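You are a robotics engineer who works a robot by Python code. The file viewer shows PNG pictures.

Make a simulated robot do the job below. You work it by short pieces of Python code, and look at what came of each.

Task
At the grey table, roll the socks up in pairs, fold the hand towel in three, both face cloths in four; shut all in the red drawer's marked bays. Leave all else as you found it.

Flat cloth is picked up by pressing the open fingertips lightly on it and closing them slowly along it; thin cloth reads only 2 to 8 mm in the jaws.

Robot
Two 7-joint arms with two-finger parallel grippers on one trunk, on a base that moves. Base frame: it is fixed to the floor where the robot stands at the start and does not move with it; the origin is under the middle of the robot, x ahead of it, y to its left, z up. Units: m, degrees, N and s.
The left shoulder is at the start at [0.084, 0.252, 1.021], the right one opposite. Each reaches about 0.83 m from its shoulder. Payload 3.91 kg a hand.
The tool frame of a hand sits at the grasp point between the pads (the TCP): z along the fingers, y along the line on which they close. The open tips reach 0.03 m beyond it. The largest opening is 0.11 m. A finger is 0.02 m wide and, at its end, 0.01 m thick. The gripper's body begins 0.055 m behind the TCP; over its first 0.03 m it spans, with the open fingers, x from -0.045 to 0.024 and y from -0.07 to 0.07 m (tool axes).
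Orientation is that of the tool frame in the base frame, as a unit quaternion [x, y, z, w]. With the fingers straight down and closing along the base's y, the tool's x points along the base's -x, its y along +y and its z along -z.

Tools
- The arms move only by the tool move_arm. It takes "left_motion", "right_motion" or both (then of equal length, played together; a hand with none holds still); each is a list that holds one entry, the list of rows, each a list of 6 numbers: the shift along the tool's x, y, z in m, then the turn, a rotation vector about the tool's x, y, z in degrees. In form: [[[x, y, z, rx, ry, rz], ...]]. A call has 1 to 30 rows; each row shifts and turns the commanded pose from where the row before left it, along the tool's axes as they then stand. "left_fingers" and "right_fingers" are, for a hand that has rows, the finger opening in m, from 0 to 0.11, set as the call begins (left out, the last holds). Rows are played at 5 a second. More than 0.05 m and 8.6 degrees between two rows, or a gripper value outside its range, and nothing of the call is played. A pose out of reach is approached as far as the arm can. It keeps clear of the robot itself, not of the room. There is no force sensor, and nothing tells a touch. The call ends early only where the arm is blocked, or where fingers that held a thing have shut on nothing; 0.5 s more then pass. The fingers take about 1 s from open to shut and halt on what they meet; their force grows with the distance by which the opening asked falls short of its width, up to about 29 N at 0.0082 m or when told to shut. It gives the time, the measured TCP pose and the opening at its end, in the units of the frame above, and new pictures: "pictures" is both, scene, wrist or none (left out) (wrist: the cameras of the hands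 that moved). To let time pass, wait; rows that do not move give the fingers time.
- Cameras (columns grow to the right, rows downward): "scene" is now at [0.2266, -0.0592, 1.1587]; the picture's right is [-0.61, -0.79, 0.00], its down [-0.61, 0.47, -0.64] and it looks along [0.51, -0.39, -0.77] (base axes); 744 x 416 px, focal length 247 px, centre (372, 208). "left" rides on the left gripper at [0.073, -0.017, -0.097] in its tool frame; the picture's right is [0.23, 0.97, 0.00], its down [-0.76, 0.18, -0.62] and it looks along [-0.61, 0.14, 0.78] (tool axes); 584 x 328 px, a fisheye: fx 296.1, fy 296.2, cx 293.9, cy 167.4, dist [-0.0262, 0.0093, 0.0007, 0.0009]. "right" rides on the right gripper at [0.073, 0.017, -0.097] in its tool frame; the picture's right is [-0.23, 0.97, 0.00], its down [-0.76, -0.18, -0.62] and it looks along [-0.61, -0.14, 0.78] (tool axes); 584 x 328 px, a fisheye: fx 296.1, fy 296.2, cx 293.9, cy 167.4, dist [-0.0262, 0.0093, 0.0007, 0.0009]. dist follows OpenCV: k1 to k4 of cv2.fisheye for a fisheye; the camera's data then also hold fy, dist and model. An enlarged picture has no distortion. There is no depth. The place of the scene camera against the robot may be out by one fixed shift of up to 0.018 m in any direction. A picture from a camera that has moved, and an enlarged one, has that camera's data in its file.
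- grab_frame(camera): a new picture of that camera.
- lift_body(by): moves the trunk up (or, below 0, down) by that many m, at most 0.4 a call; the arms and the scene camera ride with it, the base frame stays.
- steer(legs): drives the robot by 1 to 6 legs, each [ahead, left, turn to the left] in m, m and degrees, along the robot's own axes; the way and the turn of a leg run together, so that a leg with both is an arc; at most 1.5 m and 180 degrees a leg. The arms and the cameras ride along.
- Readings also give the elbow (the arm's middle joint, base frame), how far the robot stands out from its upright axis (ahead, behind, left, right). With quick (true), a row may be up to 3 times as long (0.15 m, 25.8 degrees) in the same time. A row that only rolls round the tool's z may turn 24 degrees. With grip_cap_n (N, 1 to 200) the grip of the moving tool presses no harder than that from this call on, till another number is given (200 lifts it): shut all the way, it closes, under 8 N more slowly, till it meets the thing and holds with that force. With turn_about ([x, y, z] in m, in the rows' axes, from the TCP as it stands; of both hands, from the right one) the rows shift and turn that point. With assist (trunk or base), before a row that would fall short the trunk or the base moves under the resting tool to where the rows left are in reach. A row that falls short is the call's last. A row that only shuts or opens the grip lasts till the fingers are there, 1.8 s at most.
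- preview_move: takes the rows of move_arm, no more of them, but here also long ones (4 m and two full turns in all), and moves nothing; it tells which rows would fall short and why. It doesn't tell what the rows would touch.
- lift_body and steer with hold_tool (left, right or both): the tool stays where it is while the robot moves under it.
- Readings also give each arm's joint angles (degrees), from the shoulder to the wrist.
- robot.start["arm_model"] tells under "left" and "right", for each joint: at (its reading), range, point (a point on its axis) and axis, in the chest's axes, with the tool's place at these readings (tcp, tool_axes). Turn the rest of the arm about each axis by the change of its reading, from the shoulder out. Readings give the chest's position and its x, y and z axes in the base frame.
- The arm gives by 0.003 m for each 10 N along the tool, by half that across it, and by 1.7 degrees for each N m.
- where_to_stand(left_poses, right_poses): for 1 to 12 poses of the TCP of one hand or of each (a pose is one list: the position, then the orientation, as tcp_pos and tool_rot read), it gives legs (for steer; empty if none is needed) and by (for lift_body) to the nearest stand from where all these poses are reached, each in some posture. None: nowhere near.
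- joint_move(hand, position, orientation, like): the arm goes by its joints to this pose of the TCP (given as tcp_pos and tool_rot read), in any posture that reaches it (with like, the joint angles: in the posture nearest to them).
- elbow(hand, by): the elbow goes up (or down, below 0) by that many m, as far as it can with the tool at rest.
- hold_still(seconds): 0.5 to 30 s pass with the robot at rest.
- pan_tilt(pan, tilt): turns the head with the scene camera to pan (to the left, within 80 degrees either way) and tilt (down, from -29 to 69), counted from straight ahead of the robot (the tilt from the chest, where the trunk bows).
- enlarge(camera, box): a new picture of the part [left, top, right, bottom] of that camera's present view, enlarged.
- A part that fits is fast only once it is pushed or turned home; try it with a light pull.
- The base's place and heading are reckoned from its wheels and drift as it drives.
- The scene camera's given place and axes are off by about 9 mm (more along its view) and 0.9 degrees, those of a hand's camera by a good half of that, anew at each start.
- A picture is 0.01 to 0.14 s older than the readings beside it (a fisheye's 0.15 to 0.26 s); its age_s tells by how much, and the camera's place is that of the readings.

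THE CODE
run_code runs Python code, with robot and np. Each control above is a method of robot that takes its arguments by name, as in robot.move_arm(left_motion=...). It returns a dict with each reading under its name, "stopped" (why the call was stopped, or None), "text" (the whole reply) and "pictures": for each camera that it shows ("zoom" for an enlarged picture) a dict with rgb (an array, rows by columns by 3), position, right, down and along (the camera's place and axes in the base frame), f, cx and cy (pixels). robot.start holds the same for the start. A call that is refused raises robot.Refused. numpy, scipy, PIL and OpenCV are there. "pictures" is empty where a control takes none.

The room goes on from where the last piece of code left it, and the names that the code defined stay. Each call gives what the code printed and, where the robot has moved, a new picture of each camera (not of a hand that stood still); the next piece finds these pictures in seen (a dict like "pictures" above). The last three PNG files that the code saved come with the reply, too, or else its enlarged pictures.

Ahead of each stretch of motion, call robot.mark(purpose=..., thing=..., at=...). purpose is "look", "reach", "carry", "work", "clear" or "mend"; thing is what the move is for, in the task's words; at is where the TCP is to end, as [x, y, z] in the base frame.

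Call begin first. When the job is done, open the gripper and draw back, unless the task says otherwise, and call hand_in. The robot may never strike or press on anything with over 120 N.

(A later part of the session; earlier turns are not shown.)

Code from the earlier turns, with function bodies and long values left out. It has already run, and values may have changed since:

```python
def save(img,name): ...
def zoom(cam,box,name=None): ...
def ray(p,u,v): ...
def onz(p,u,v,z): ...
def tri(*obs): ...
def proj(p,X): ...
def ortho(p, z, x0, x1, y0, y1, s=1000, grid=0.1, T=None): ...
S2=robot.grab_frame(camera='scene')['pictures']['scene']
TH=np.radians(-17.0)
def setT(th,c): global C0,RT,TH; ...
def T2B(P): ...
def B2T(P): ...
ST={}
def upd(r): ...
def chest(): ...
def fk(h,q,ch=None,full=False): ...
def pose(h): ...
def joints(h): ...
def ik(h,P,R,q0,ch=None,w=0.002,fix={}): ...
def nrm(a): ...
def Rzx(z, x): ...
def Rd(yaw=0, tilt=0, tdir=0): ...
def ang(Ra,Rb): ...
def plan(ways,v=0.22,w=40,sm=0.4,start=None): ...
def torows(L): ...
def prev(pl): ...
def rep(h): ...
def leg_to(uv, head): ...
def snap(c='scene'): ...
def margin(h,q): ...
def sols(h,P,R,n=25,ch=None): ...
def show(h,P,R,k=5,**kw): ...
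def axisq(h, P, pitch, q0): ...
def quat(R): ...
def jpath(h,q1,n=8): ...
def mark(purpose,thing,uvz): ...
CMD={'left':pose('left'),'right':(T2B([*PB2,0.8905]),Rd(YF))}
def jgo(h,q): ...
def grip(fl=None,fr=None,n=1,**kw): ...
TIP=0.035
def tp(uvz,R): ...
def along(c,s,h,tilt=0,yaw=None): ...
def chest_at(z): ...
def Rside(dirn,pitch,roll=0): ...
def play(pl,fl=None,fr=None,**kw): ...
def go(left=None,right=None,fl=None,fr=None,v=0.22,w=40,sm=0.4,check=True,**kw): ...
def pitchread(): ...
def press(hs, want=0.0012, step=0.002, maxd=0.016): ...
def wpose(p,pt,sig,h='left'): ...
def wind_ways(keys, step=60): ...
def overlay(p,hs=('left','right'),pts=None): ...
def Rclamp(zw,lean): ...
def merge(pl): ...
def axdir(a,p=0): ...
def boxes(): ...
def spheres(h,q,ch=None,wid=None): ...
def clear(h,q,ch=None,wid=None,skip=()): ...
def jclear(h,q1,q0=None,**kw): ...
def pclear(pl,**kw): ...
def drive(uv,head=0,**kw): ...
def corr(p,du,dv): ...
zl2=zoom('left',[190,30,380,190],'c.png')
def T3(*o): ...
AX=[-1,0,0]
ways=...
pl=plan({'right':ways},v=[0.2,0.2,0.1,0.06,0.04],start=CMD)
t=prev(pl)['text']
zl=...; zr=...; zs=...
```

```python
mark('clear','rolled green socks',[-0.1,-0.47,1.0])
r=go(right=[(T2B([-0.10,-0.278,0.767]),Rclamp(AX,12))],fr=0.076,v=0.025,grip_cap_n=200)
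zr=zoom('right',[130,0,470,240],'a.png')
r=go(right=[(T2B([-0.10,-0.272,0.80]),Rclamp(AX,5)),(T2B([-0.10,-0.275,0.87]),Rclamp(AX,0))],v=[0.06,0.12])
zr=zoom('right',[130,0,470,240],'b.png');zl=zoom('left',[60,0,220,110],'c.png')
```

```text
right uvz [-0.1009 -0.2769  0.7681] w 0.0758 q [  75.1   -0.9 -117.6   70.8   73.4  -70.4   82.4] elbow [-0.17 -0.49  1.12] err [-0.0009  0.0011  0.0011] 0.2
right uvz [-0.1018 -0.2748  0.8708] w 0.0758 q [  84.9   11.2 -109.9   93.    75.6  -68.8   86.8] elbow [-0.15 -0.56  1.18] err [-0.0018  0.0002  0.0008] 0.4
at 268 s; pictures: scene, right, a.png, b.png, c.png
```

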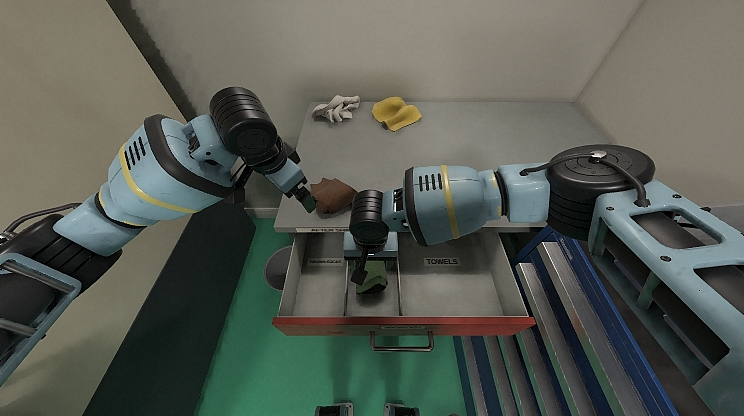

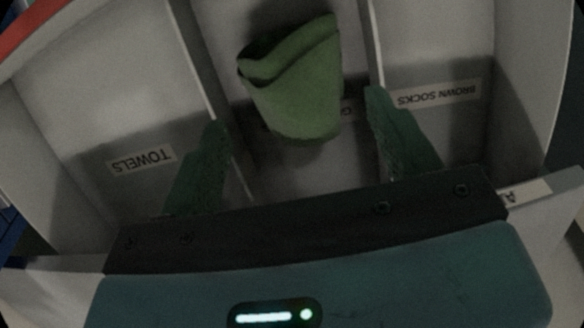

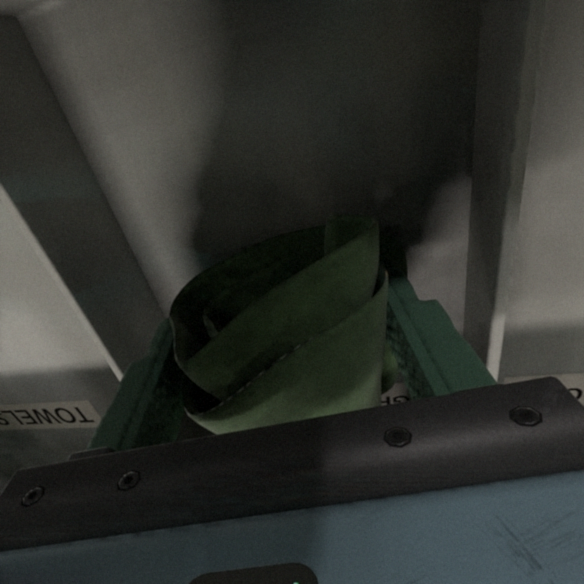

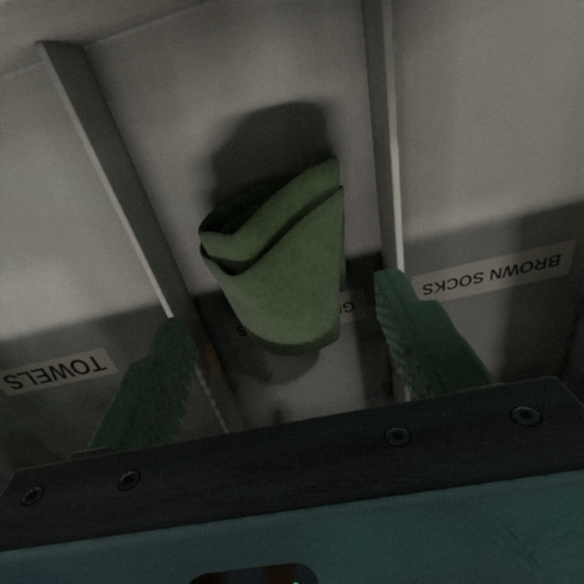

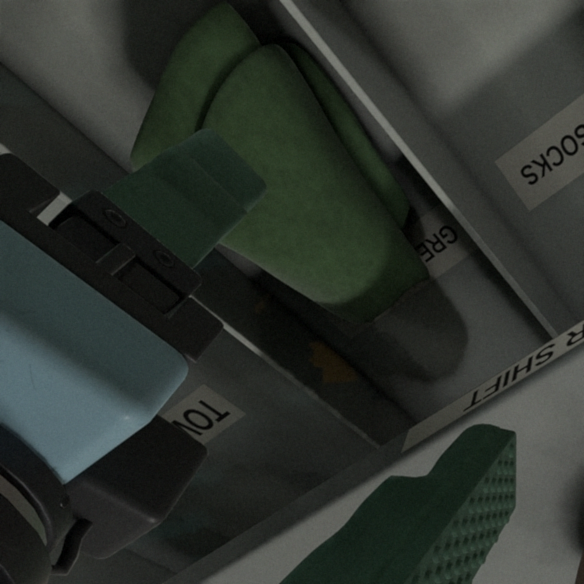

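```python
RBg=Rd(-46)
mark('reach','rolled brown socks',[0.096,-0.162,0.899])
pl=merge({**plan({'left':[tp([0.096,-0.162,0.93],RBg)]},v=0.12,start=CMD),**plan({'right':[(T2B([-0.10,-0.36,0.95]),Rd(10)),(T2B([-0.08,-0.50,1.03]),Rd(25))]},v=0.2,start=CMD)})
print(prev(pl)['text'],pclear(pl));r=play(pl,fl=0.11,grip_cap_n=200)
zl=zoom('left',[130,0,470,240],'a.png')
L14=snap('left');P,R=pose('left')
save(ortho(L14,0.878,-0.01,0.21,-0.27,-0.05,s=2600,grid=0.02,T=T2B),'b.png')
```

```text
every row is in reach {'left': ((0.075, 'tip', 'top'), array([ 74.,   8., -60.,  55.,  56., -96.,  -8.])), 'right': ((0.099, 'tip', 'top'), array([ 105.,   51., -107.,  116.,   90.,  -78.,   40.]))}
left uvz [ 0.0948 -0.162   0.9653] w 0.1099 q [ 73.3   8.8 -59.7  55.9  55.6 -96.1  -7.6] elbow [-0.16  0.01  1.14] err [-0.0012  0.      0.0003] 0.4
right uvz [-0.0807 -0.4992  1.0304] w 0.0758 q [ 104.9   50.7 -106.4  115.8   89.9  -78.3   39.8] elbow [-0.24 -0.76  1.28] err [-0.0007  0.0008  0.0004] 0.3
at 271 s; pictures: scene, right, left, a.png, b.png
```

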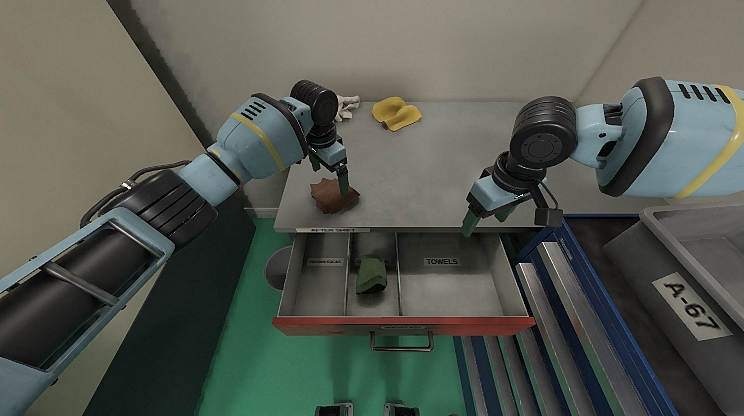

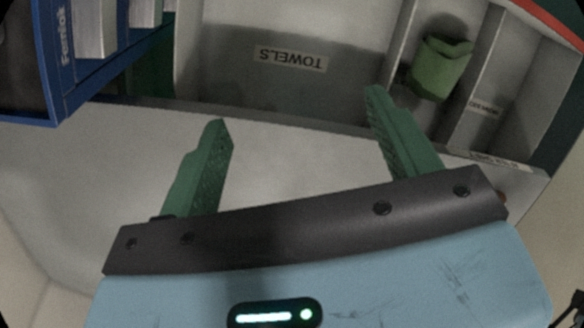

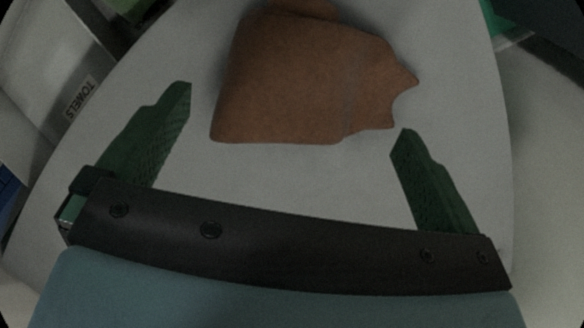

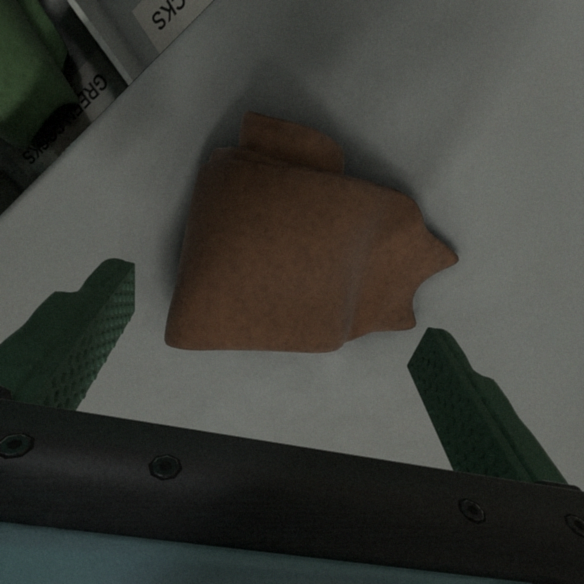

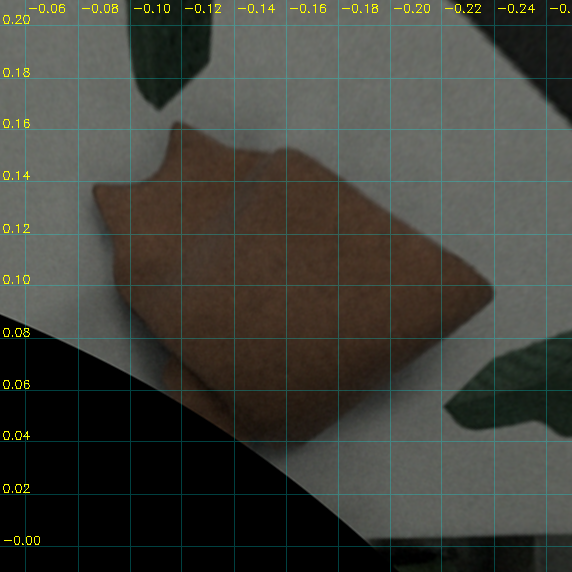

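```python
r=go(left=[tp([0.096,-0.163,0.885],RBg),tp([0.096,-0.163,0.8605],RBg)],v=[0.1,0.04])
zl=zoom('left',[130,0,470,240],'a.png')
r=grip(fl=0.036,grip_cap_n=6)
zl=zoom('left',[130,0,470,240],'b.png');zs=zoom('scene',[290,150,400,230],'c.png')
```

```text
left uvz [ 0.0946 -0.1627  0.8964] w 0.1099 q [ 69.    6.  -61.1  47.8  52.7 -87.8 -11.1] elbow [-0.17 -0.01  1.11] err [-0.0014  0.0003  0.0009] 0.4
left uvz [ 0.0951 -0.1628  0.8967] w 0.0351 q [ 69.1   5.8 -60.9  47.3  52.7 -87.9 -11.4] elbow [-0.17 -0.01  1.11] t 277.9
at 278 s; pictures: scene, left, a.png, b.png, c.png
```

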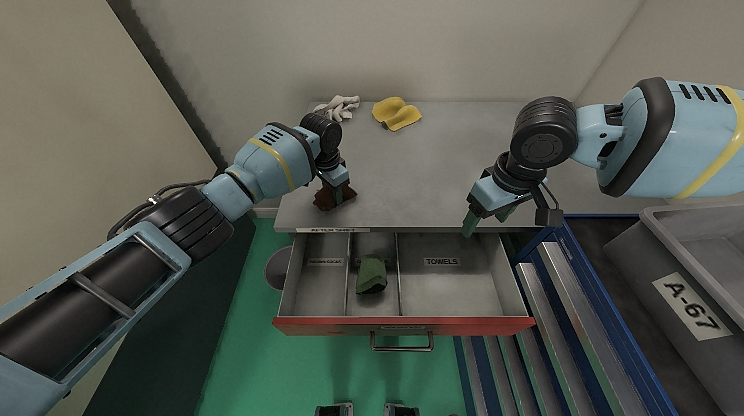

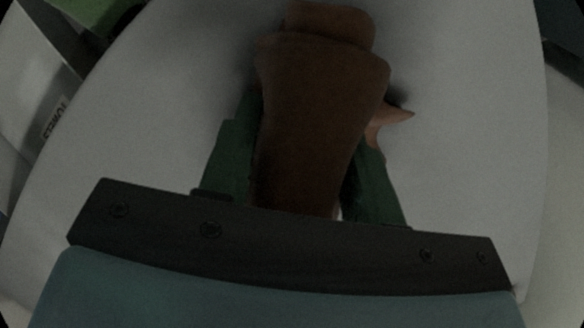

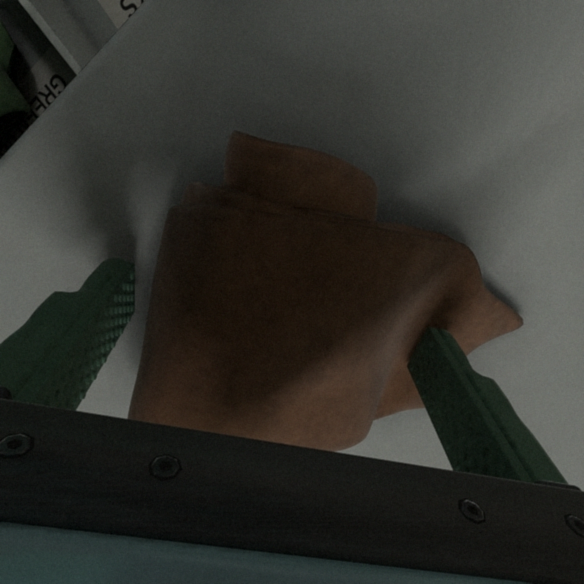

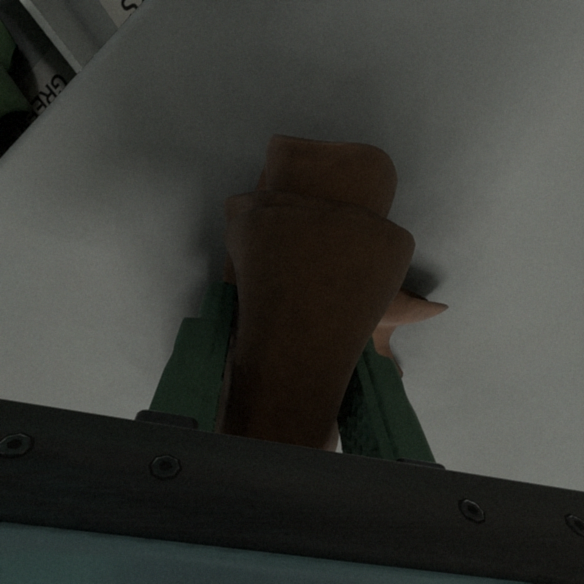

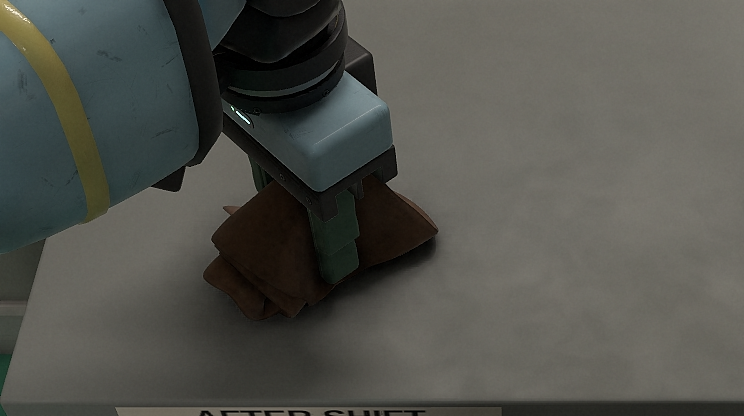

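```python
mark('carry','rolled brown socks',[-0.09,-0.125,0.752])
pl=plan({'left':[(T2B([0.09,-0.162,0.945]),RBg),(T2B([-0.075,-0.15,0.94]),Rd(-12)),(T2B([-0.088,-0.15,0.81]),Rclamp(AX,8))]},v=[0.1,0.2,0.15],start=CMD)
print(prev(pl)['text'],pclear(pl));r=play(pl,fl=0.031)
zl=zoom('left',[130,0,470,240],'a.png');zs=zoom('scene',[270,220,400,320],'b.png');zr=zoom('right',[400,20,584,190],'c.png')
```

```text
every row is in reach {'left': ((0.011, 'tip', 'top'), array([ 37.,  24., -53.,  95.,  43., -89.,  50.]))}
left uvz [-0.0886 -0.1504  0.8104] w 0.0301 q [ 42.9  27.8 -61.9  95.3  48.5 -83.7  54.5] elbow [-0.28  0.12  1.02] err [-0.0006 -0.0004  0.0004] 0.1
at 282 s; pictures: scene, left, a.png, b.png, c.png
```

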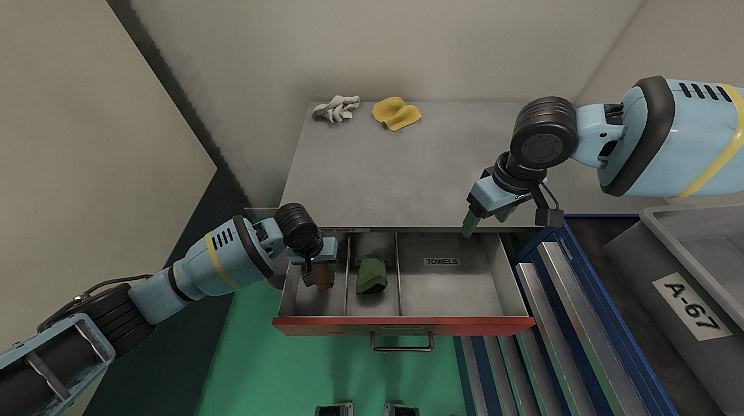

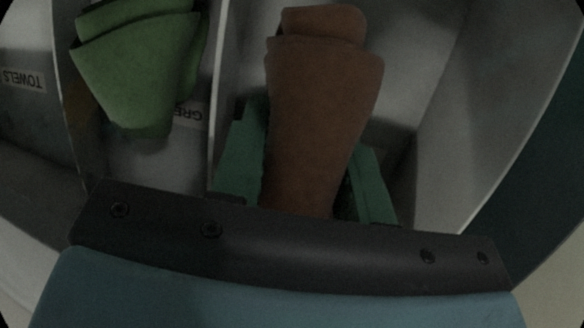

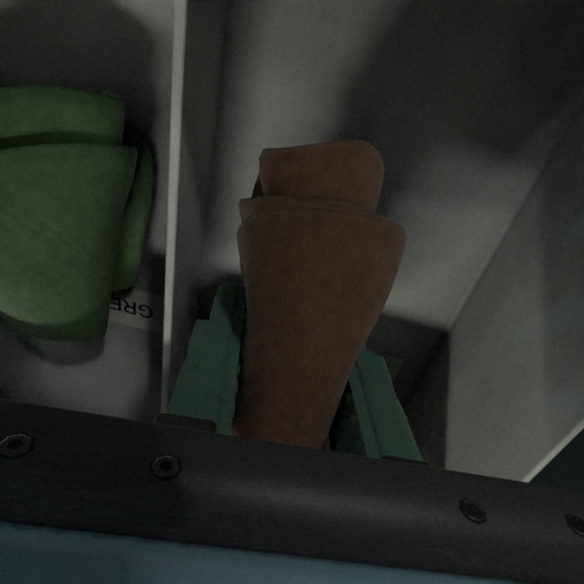

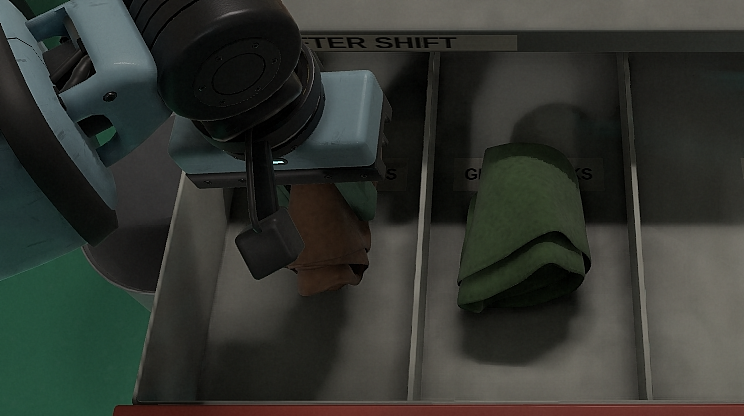

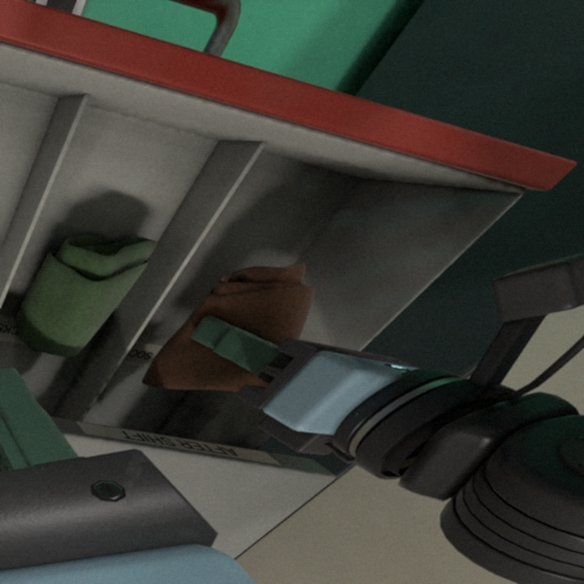

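```python
pl=plan({'left':[(T2B([-0.088,-0.163,0.782]),Rclamp(AX,10)),(T2B([-0.088,-0.14,0.758]),Rclamp(AX,0)),(T2B([-0.088,-0.125,0.753]),Rclamp(AX,-18))]},v=[0.06,0.05,0.04],start=CMD)
print(prev(pl)['text'],pclear(pl));r=play(pl)
zl=zoom('left',[130,0,470,240],'a.png')
mark('clear','rolled brown socks',[-0.09,-0.13,0.9])
r=go(left=[(T2B([-0.088,-0.137,0.762]),Rclamp(AX,-10))],fl=0.078,v=0.02,grip_cap_n=200)
r=go(left=[(T2B([-0.088,-0.139,0.80]),Rclamp(AX,-3)),(T2B([-0.10,-0.135,0.90]),Rclamp(AX,0))],v=[0.06,0.15])
zl=zoom('left',[130,0,470,240],'a.png');zs=zoom('scene',[270,220,400,320],'b.png');zr=zoom('right',[400,20,584,190],'c.png')
```

```text
every row is in reach {'left': ((0.013, 'tip', 'dfloor'), array([ 46.,  18., -74.,  80.,  34., -95.,  59.]))}
left uvz [-0.0886 -0.1261  0.7554] w 0.0300 q [ 45.9  18.1 -72.7  80.2  33.5 -95.3  58.7] elbow [-0.26  0.06  1.01] err [-0.0006 -0.0011  0.0024] 0.3
left uvz [-0.0886 -0.1376  0.762 ] w 0.0779 q [ 44.5  20.2 -69.4  83.9  36.4 -91.4  57.7] elbow [-0.27  0.07  1.01] err [-0.0006 -0.0006  0.    ] 0.3
left uvz [-0.1006 -0.1355  0.9007] w 0.0779 q [  48.3   28.8  -59.1  108.1   50.3 -103.4   62.3] elbow [-0.26  0.12  1.04] err [-0.0006 -0.0005  0.0007] 0.3
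at 288 s; pictures: scene, left, a.png, b.png, c.png
```

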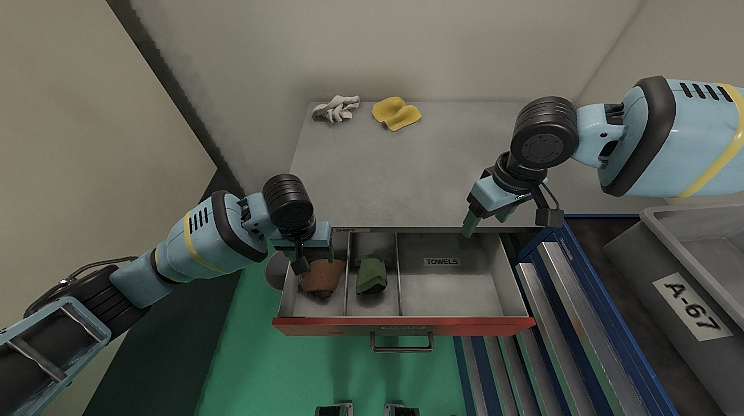

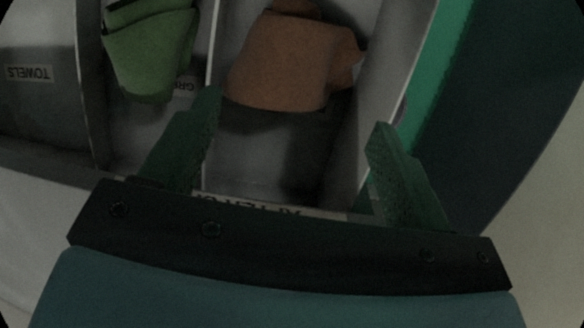

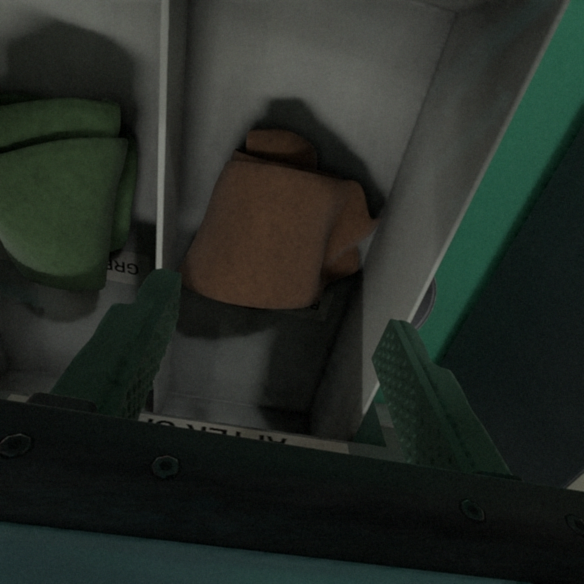

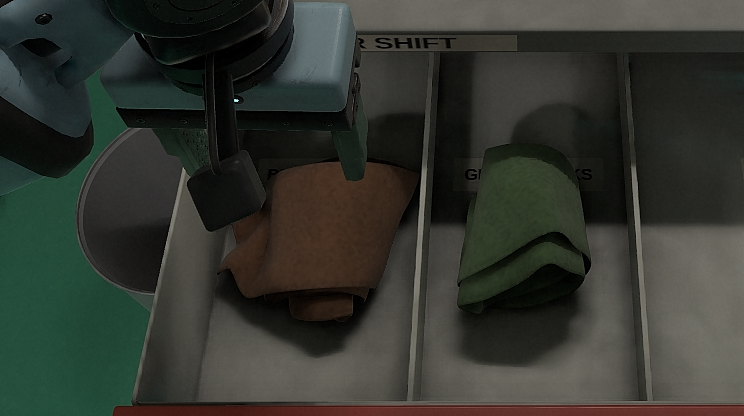

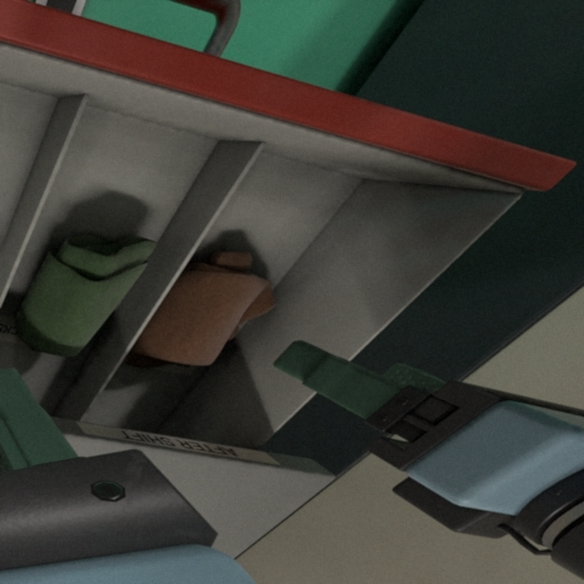

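```python
zl=zoom('left',[200,0,400,150])
save(ortho(zl,0.725,-0.2,0.02,-0.25,-0.03,s=2600,grid=0.02,T=T2B),'a.png')
zs=zoom('scene',[285,235,365,310],'b.png')
for ln in(0,45):
    R=Rclamp([0,-1,0],ln);print(ln,RT.T@R[:,2],RT.T@R[:,1]);q,e,a=ik('left',T2B([-0.07,-0.135,0.76]),R,joints('left')+[0,0,0,0,0,0,80]);print(q.round(0),e,a,clear('left',q,wid=0.03))
```

```text
0 [ 0.  0. -1.] [-1.  0.  0.]
[ 42.  22. -63.  83.  41. -84. 140.] 4.46023042593314e-06 4.9347277579167585e-05 (0.011, 'rail', 'top')
45 [ 0.7071  0.     -0.7071] [-0.7071 -0.     -0.7071]
[ 30.  30. -72.  98. -14. -63. 170.] 6.904083707635482e-06 0.0021470861400082622 (0.01, 'wr', 'dfront')
at 288 s; pictures: a.png, b.png
```

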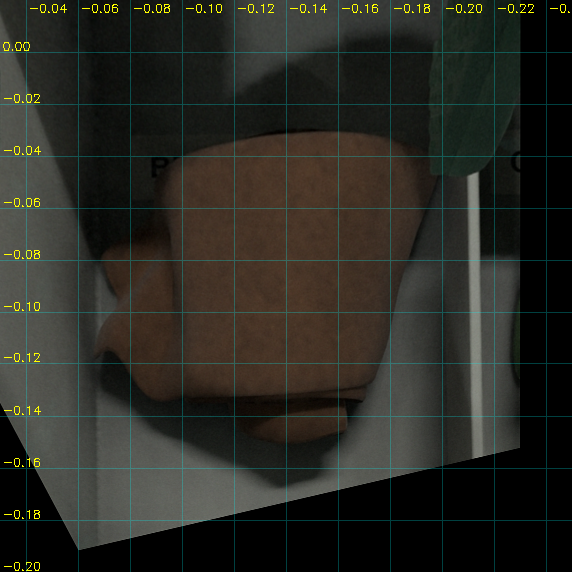

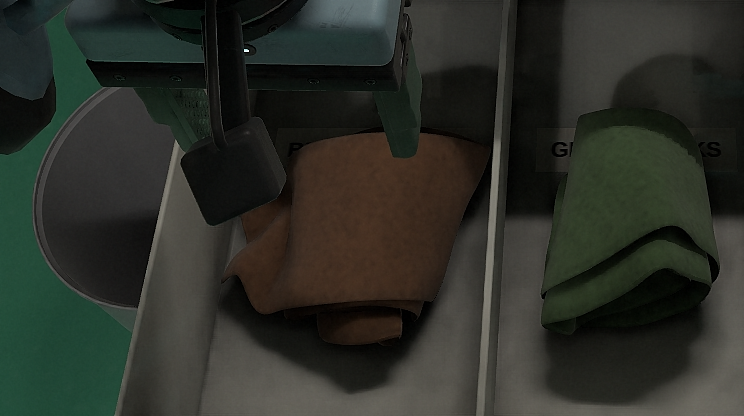

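```python
mark('mend','rolled brown socks (tuck the toes under)',[-0.095,-0.139,0.752])
r=go(left=[(T2B([-0.095,-0.139,0.80]),Rclamp(AX,0)),(T2B([-0.095,-0.139,0.751]),Rclamp(AX,0))],fl=0.096,v=[0.12,0.06])
r=grip(fl=0.032,grip_cap_n=6)
ways=[(T2B([-0.095,-0.139,0.90]),Rclamp(AX,0)),(T2B([-0.02,-0.20,0.97]),Rclamp(AX,35)),(T2B([0.08,-0.24,0.945]),Rclamp(AX,64))]
pl=plan({'left':ways},v=[0.15,0.18,0.15],start=CMD);t=prev(pl)['text'];print(t,pclear(pl))
if t.startswith('every'):
    r=play(pl)
    zl=zoom('left',[130,0,470,240],'a.png');zs=zoom('scene',[320,150,420,230],'b.png')
```

```text
left uvz [-0.0961 -0.1398  0.7514] w 0.0959 q [ 40.3  23.6 -64.8  86.5  39.7 -83.4  53.7] elbow [-0.29  0.09  1.  ] err [-0.0011 -0.0008  0.0004] 0.3
left uvz [-0.0958 -0.1397  0.7519] w 0.0314 q [ 40.2  23.7 -64.6  86.8  39.7 -83.2  53.6] elbow [-0.29  0.09  1.  ] t 295.8
every row is in reach {'left': ((0.024, 'tip', 'dfloor'), array([ 53.,   7., -29.,  52.,  87., -75.,  10.]))}
left uvz [ 0.0795 -0.241   0.9458] w 0.0308 q [ 53.1   7.6 -30.5  52.4  88.7 -74.8  10. ] elbow [-0.22  0.01  1.05] err [-0.0005 -0.001   0.0008] 0.3
at 300 s; pictures: scene, left, a.png, b.png
```

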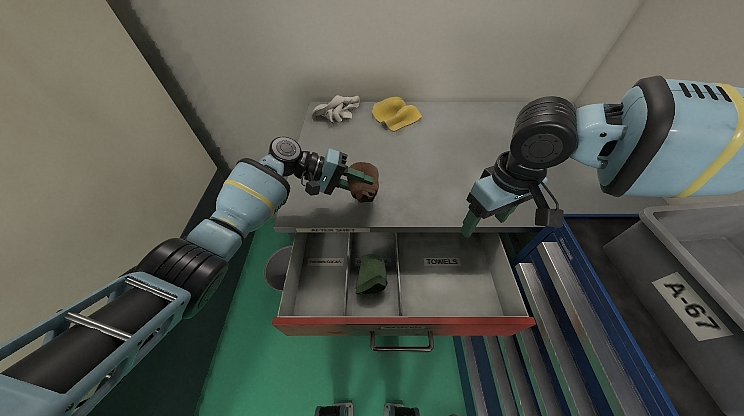

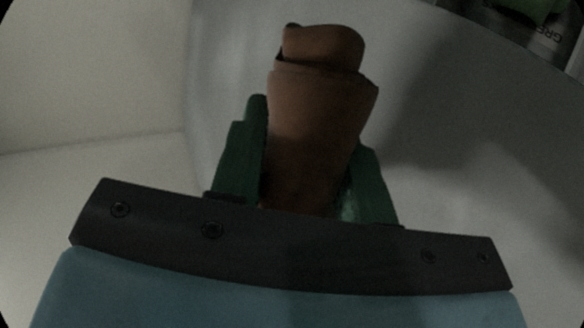

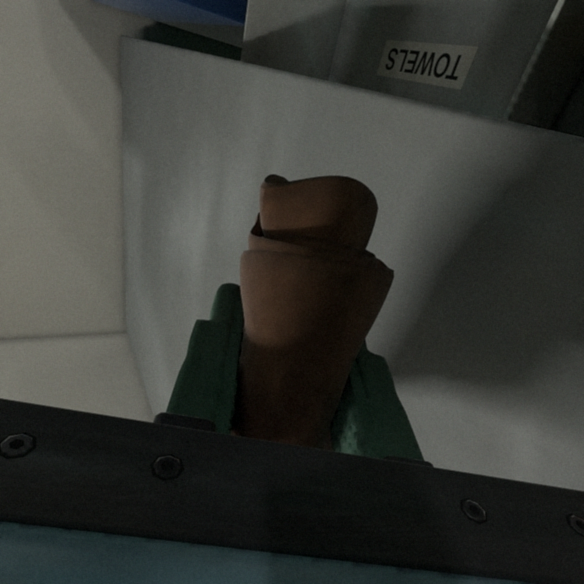

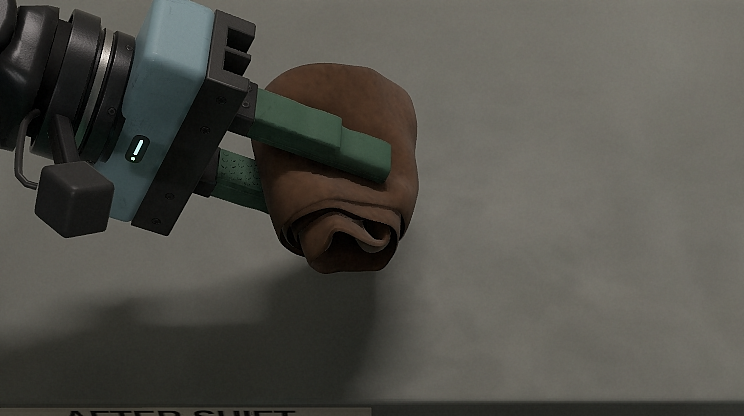

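```python
ways=[(T2B([0.08,-0.235,0.915]),Rclamp(AX,64)),(T2B([0.08,-0.205,0.903]),Rclamp(AX,60)),(T2B([0.08,-0.18,0.908]),Rclamp(AX,28)),(T2B([0.08,-0.16,0.906]),Rclamp(AX,0))]
r=go(left=ways,v=0.05,w=35)
zs=zoom('scene',[300,150,400,230],'a.png');zr=zoom('right',[440,130,584,280],'b.png');zl=zoom('left',[130,0,470,240],'c.png')
```

```text
left uvz [ 0.079  -0.1604  0.9064] w 0.0308 q [ 67.1   9.2 -59.8  56.7  51.9 -91.8  38.7] elbow [-0.18  0.01  1.11] err [-0.001  -0.0004  0.0004] 0.3
at 304 s; pictures: scene, left, a.png, b.png, c.png
```

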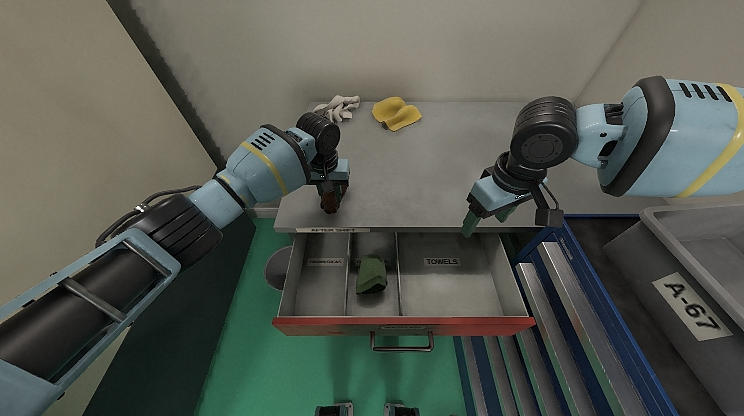

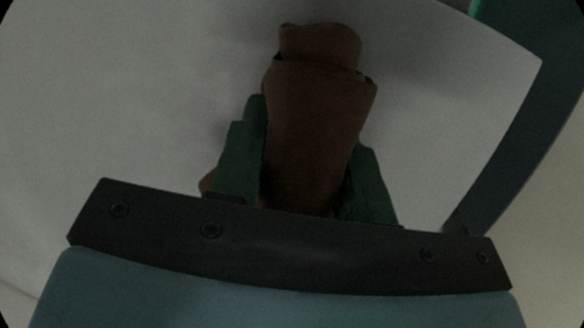

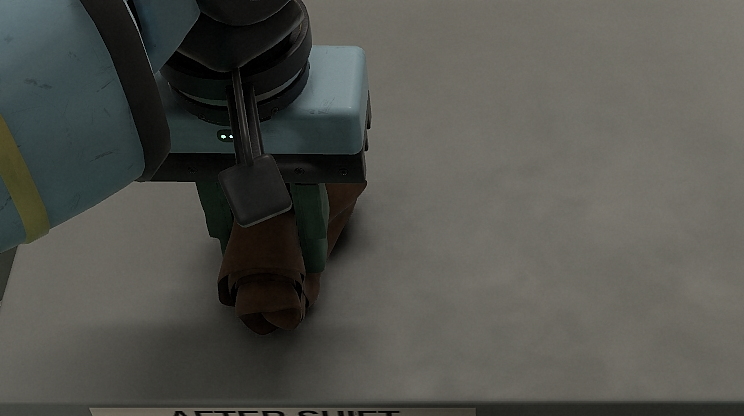

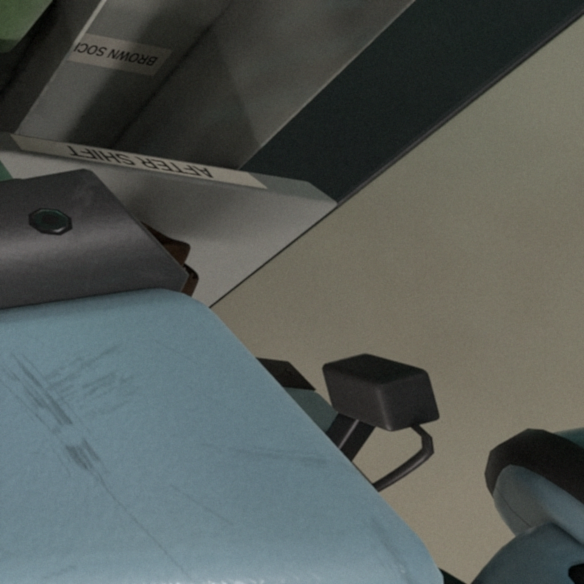

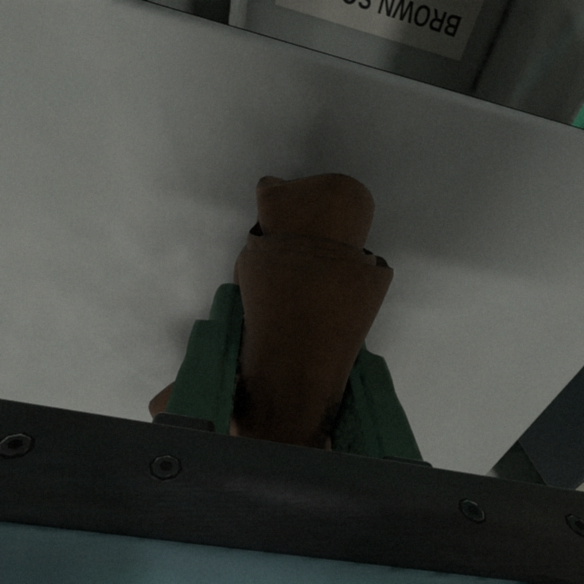

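```python
r=go(left=[(T2B([0.08,-0.15,0.901]),Rclamp(AX,-12))],v=0.02)
mark('carry','rolled brown socks',[-0.09,-0.128,0.755])
ways=[(T2B([0.075,-0.155,0.95]),Rclamp(AX,0)),(T2B([-0.085,-0.16,0.94]),Rclamp(AX,5)),(T2B([-0.092,-0.168,0.80]),Rclamp(AX,15)),(T2B([-0.092,-0.165,0.772]),Rclamp(AX,15)),(T2B([-0.092,-0.14,0.758]),Rclamp(AX,3)),(T2B([-0.092,-0.128,0.756]),Rclamp(AX,-5))]
pl=plan({'left':ways},v=[0.12,0.2,0.18,0.07,0.05,0.04],start=CMD);t=prev(pl)['text'];print(t,pclear(pl))
r=play(pl)
zl=zoom('left',[130,0,470,240],'a.png')
mark('clear','rolled brown socks',[-0.09,-0.13,0.9])
r=go(left=[(T2B([-0.092,-0.135,0.766]),Rclamp(AX,0))],fl=0.082,v=0.012,grip_cap_n=200)
r=go(left=[(T2B([-0.092,-0.135,0.80]),Rclamp(AX,0)),(T2B([-0.10,-0.135,0.90]),Rclamp(AX,0))],v=[0.06,0.15])
zl=zoom('left',[200,0,400,150],'b.png');zs=zoom('scene',[285,235,400,310],'c.png')
```

```text
left uvz [ 0.0788 -0.1509  0.9018] w 0.0308 q [ 69.5   5.6 -65.4  51.7  46.2 -95.8  40.1] elbow [-0.17 -0.01  1.11] err [-0.0012 -0.0009  0.0008] 0.2
every row is in reach {'left': ((0.014, 'tip', 'top'), array([ 42.,  23., -66.,  86.,  38., -87.,  55.]))}
left uvz [-0.0928 -0.1288  0.7569] w 0.0309 q [ 41.7  23.3 -66.2  86.3  38.  -87.1  54.8] elbow [-0.28  0.09  1.  ] err [-0.0008 -0.0008  0.0009] 0.2
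left uvz [-0.0932 -0.1358  0.7661] w 0.0823 q [ 40.8  24.6 -64.   88.7  40.6 -85.2  53.8] elbow [-0.29  0.1   1.01] err [-0.0012 -0.0008  0.0001] 0.2
left uvz [-0.1006 -0.1355  0.9008] w 0.0823 q [  47.6   28.5  -58.3  108.1   49.6 -103.8   61.9] elbow [-0.26  0.12  1.04] err [-0.0006 -0.0005  0.0008] 0.2
at 314 s; pictures: scene, left, a.png, b.png, c.png
```

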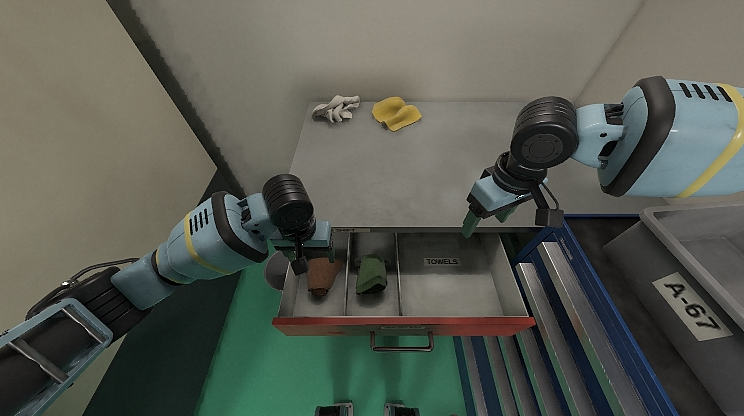

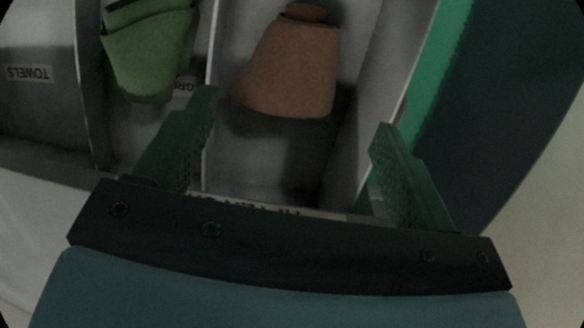

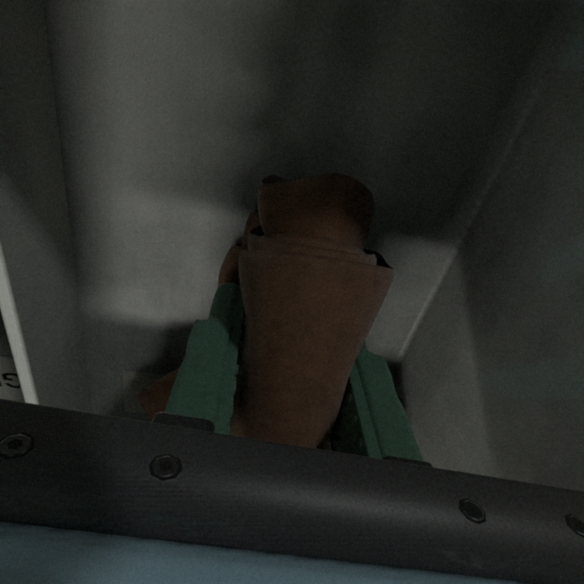

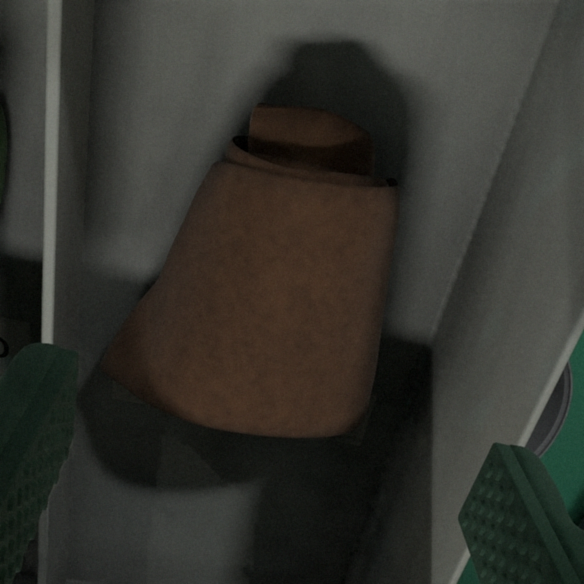

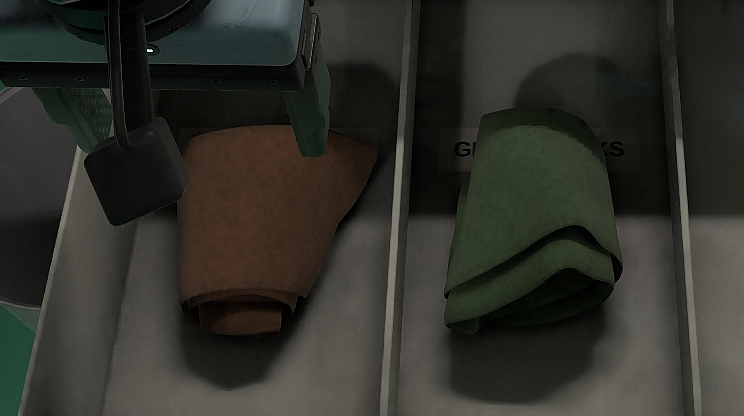

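```python
mark('work','red drawer (shut, to reach the table)',[-0.02,-0.13,0.82])
Rp0=Rd(0,5,0);Rp1=Rd(0,30,0)
ways=[(T2B([-0.20,-0.12,0.92]),Rp0),(T2B([-0.268,-0.115,0.89]),Rp0),tp([-0.265,-0.115,0.795],Rp0),tp([-0.15,-0.125,0.795],Rd(0,22,0)),tp([-0.018,-0.14,0.795],Rp1)]
pl=plan({'left':ways},v=[0.18,0.15,0.12,0.12,0.1],start=CMD);t=prev(pl)['text'];print(len(pl['left']),t)
print([B2T(P+TIP*R[:,2]).round(3)[[0,2]] for P,R in pl['left'][3:12]])
```

```text
22 every row is in reach
[array([-0.166,  0.879]), array([-0.198,  0.88 ]), array([-0.226,  0.872]), array([-0.25 ,  0.859]), array([-0.263,  0.841]), array([-0.265,  0.818]), array([-0.258,  0.801]), array([-0.239,  0.795]), array([-0.213,  0.795])]
at 314 s; pictures: scene
```

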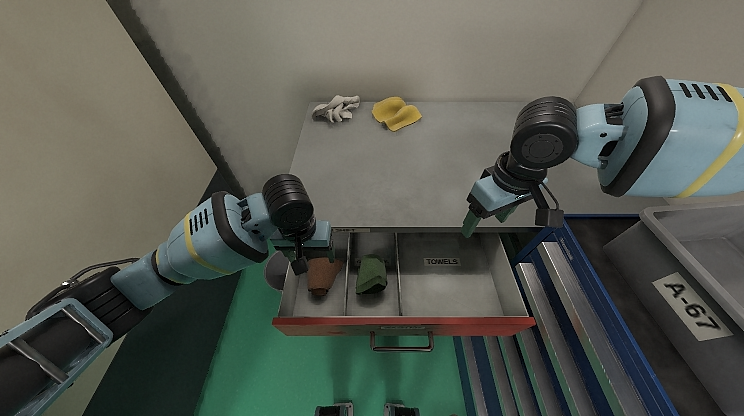

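```python
r=play(pl,fl=0.03)
def shove(h,dirv,step=0.004,maxd=0.03,lagmax=0.0022):
    d=0
    while d<maxd:
        P,R=CMD[h];lag=(P-pose(h)[0])@dirv;print(round(B2T(P)[0],4),round(lag,4),end=' | ')
        if lag>lagmax:break
        upd(robot.move_arm(**{h+'_motion':[[[float(x) for x in R.T@dirv*step]+[0,0,0]]]}));CMD[h]=(P+dirv*step,R);d+=step
shove('left',RT[:,0],step=0.006)
print(B2T(pose('left')[0]+TIP*pose('left')[1][:,2]))
zs=zoom('scene',[250,190,550,290],'a.png')
```

```text
left uvz [-0.0361 -0.1412  0.8258] w 0.0299 q [ 43.2  29.5 -69.5 101.4  16.1 -76.1  67.4] elbow [-0.29  0.12  1.02] err [-0.0006 -0.0012  0.0005] 0.3
-0.0355 0.0006 | -0.0295 0.0012 | -0.0235 0.0014 | -0.0175 0.0036 | [-0.0038 -0.1411  0.7955]
at 320 s; pictures: scene, left, a.png
```

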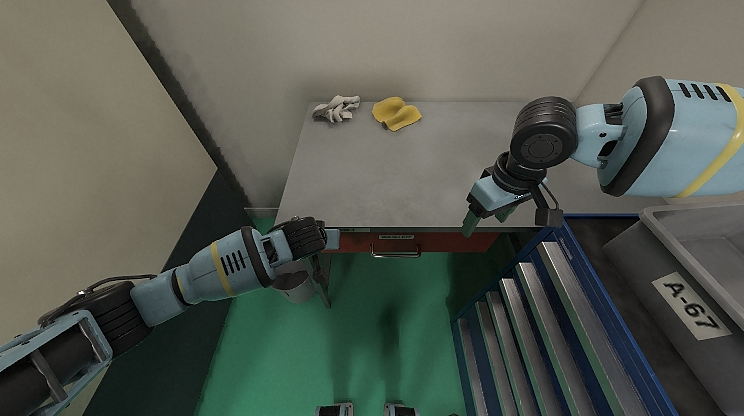

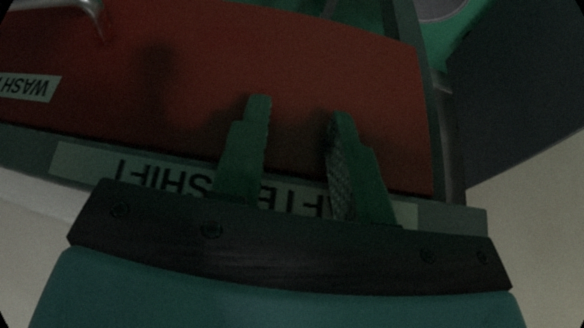

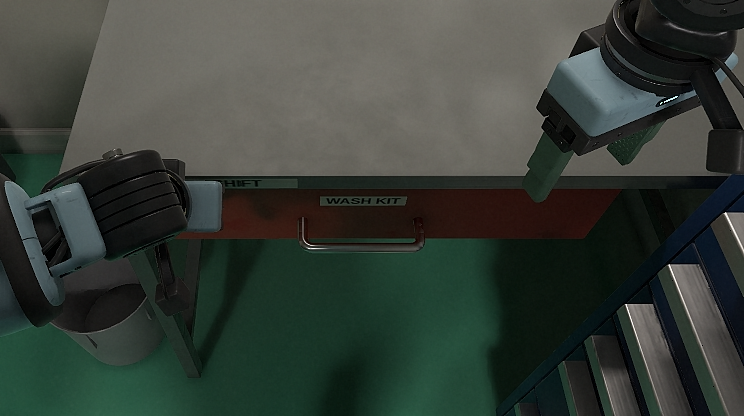

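```python
DO=0
print(B2T(onz(S2,668,312,0.75)),B2T(onz(S2,690,410,0.75)),B2T(onz(S2,604,264,0.96)))
def me(): 
    x,y,a=ST['robot x, y, heading'];b=B2T([x,y,0]);return b[0],b[1],a-np.degrees(TH)
def rel(f,l,z):
    u,v,a=me();c,s=np.cos(np.radians(a)),np.sin(np.radians(a));return [u+f*c-l*s,v+f*s+l*c,z]
mark('clear','red drawer',rel(0.38,0.3,1.17))
P,R=CMD['left']
pl=merge({**plan({'left':[(P-0.05*RT[:,0]+[0,0,0.02],R),(T2B([-0.11,-0.05,1.02]),Rd(-10,30,0)),(T2B(rel(0.40,0.30,1.17)),Rd(-15,35,-10))]},start=CMD),**plan({'right':[(T2B(rel(0.40,-0.30,1.17)),Rd(15,35,10))]},v=0.12,start=CMD)})
t=prev(pl)['text'];print(t,pclear(pl))
if t.startswith('every'):
    r=play(pl,fl=0.07,fr=0.07)
    mark('reach','hand towel on the cabinet',[-0.6,-0.85,1.1])
    r=drive((-0.66,-0.36),-90)
    S15=r['pictures']['scene'];print({k:v for k,v in S15.items() if k!='rgb'})
```

```text
[-0.9616 -1.3292  0.75  ] [-0.9247 -0.9235  0.75  ] [-0.712  -1.1447  0.96  ]
every row is in reach {'left': ((0.019, 'tip', 'body'), array([ 65.,  68., -39., 134.,  69., -90.,  42.])), 'right': ((0.119, 'tip', 'cab'), array([118.,  76., -99., 135.,  75., -72.,  48.]))}
left uvz [-0.0778  0.0308  1.1704] w 0.0698 q [ 65.1  68.1 -38.8 134.6  69.5 -90.   41.8] elbow [-0.34  0.28  1.2 ] err [-0.0008 -0.0005  0.0004] 0.2
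right uvz [-0.076  -0.5682  1.1704] w 0.0698 q [117.   75.7 -97.3 135.   74.4 -72.7  47.8] elbow [-0.36 -0.84  1.29] err [-0.0011  0.0004  0.0004] 0.2
steer None [-0.6595 -0.3533] -93.3
left uvz [-0.3859 -0.7699  1.1705] w 0.0698 q [ 65.1  68.  -38.8 134.7  69.5 -90.1  41.9] elbow [-0.12 -0.52  1.2 ]
right uvz [-0.9839 -0.7339  1.1703] w 0.0698 q [117.   75.7 -97.3 135.   74.4 -72.7  47.8] elbow [-1.23 -0.43  1.29]
{'position': array([-0.1863, -0.3358,  1.4111]), 'right': array([-0.9375,  0.348 ,  0.0002]), 'down': array([ 0.2743,  0.7395, -0.6147]), 'along': array([-0.2141, -0.5763, -0.7887]), 'f': 247.1, 'cx': 372.0, 'cy': 208.0, 'age_s': 0.022}
at 327 s; pictures: scene, right, left
```

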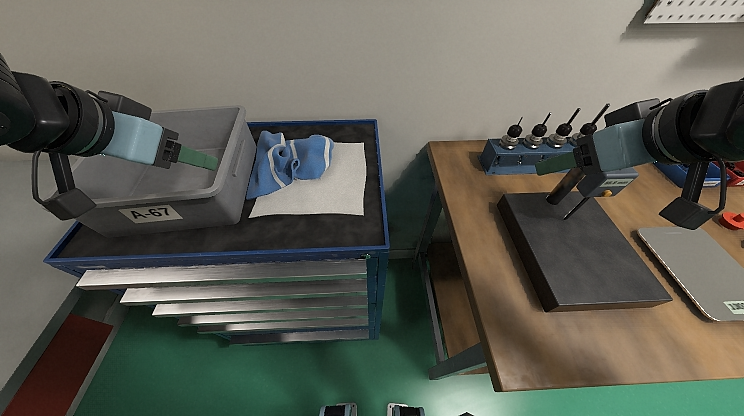

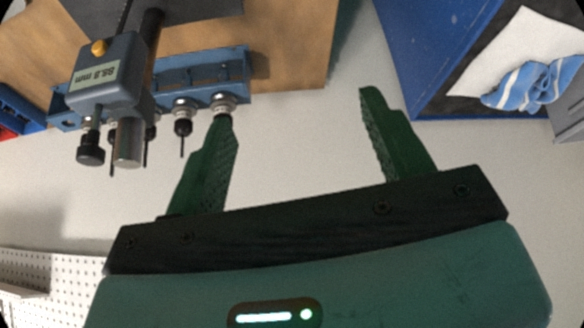

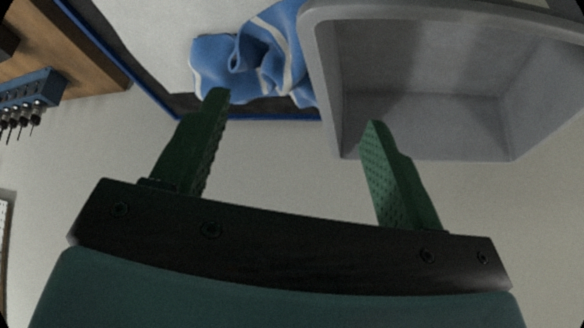

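```python
zc=zoom('scene',[225,110,395,230],'a.png');zl=zoom('left',[150,0,340,130],'b.png');zr=zoom('right',[430,0,584,130],'c.png')
print([B2T(onz(S15,u,v,0.96))[:2] for u,v in[(389,247),(377,120),(46,259)]])
```

```text
[array([-0.7161, -0.7059]), array([-0.724 , -1.1656]), array([-0.0308, -0.719 ])]
at 327 s; pictures: a.png, b.png, c.png
```

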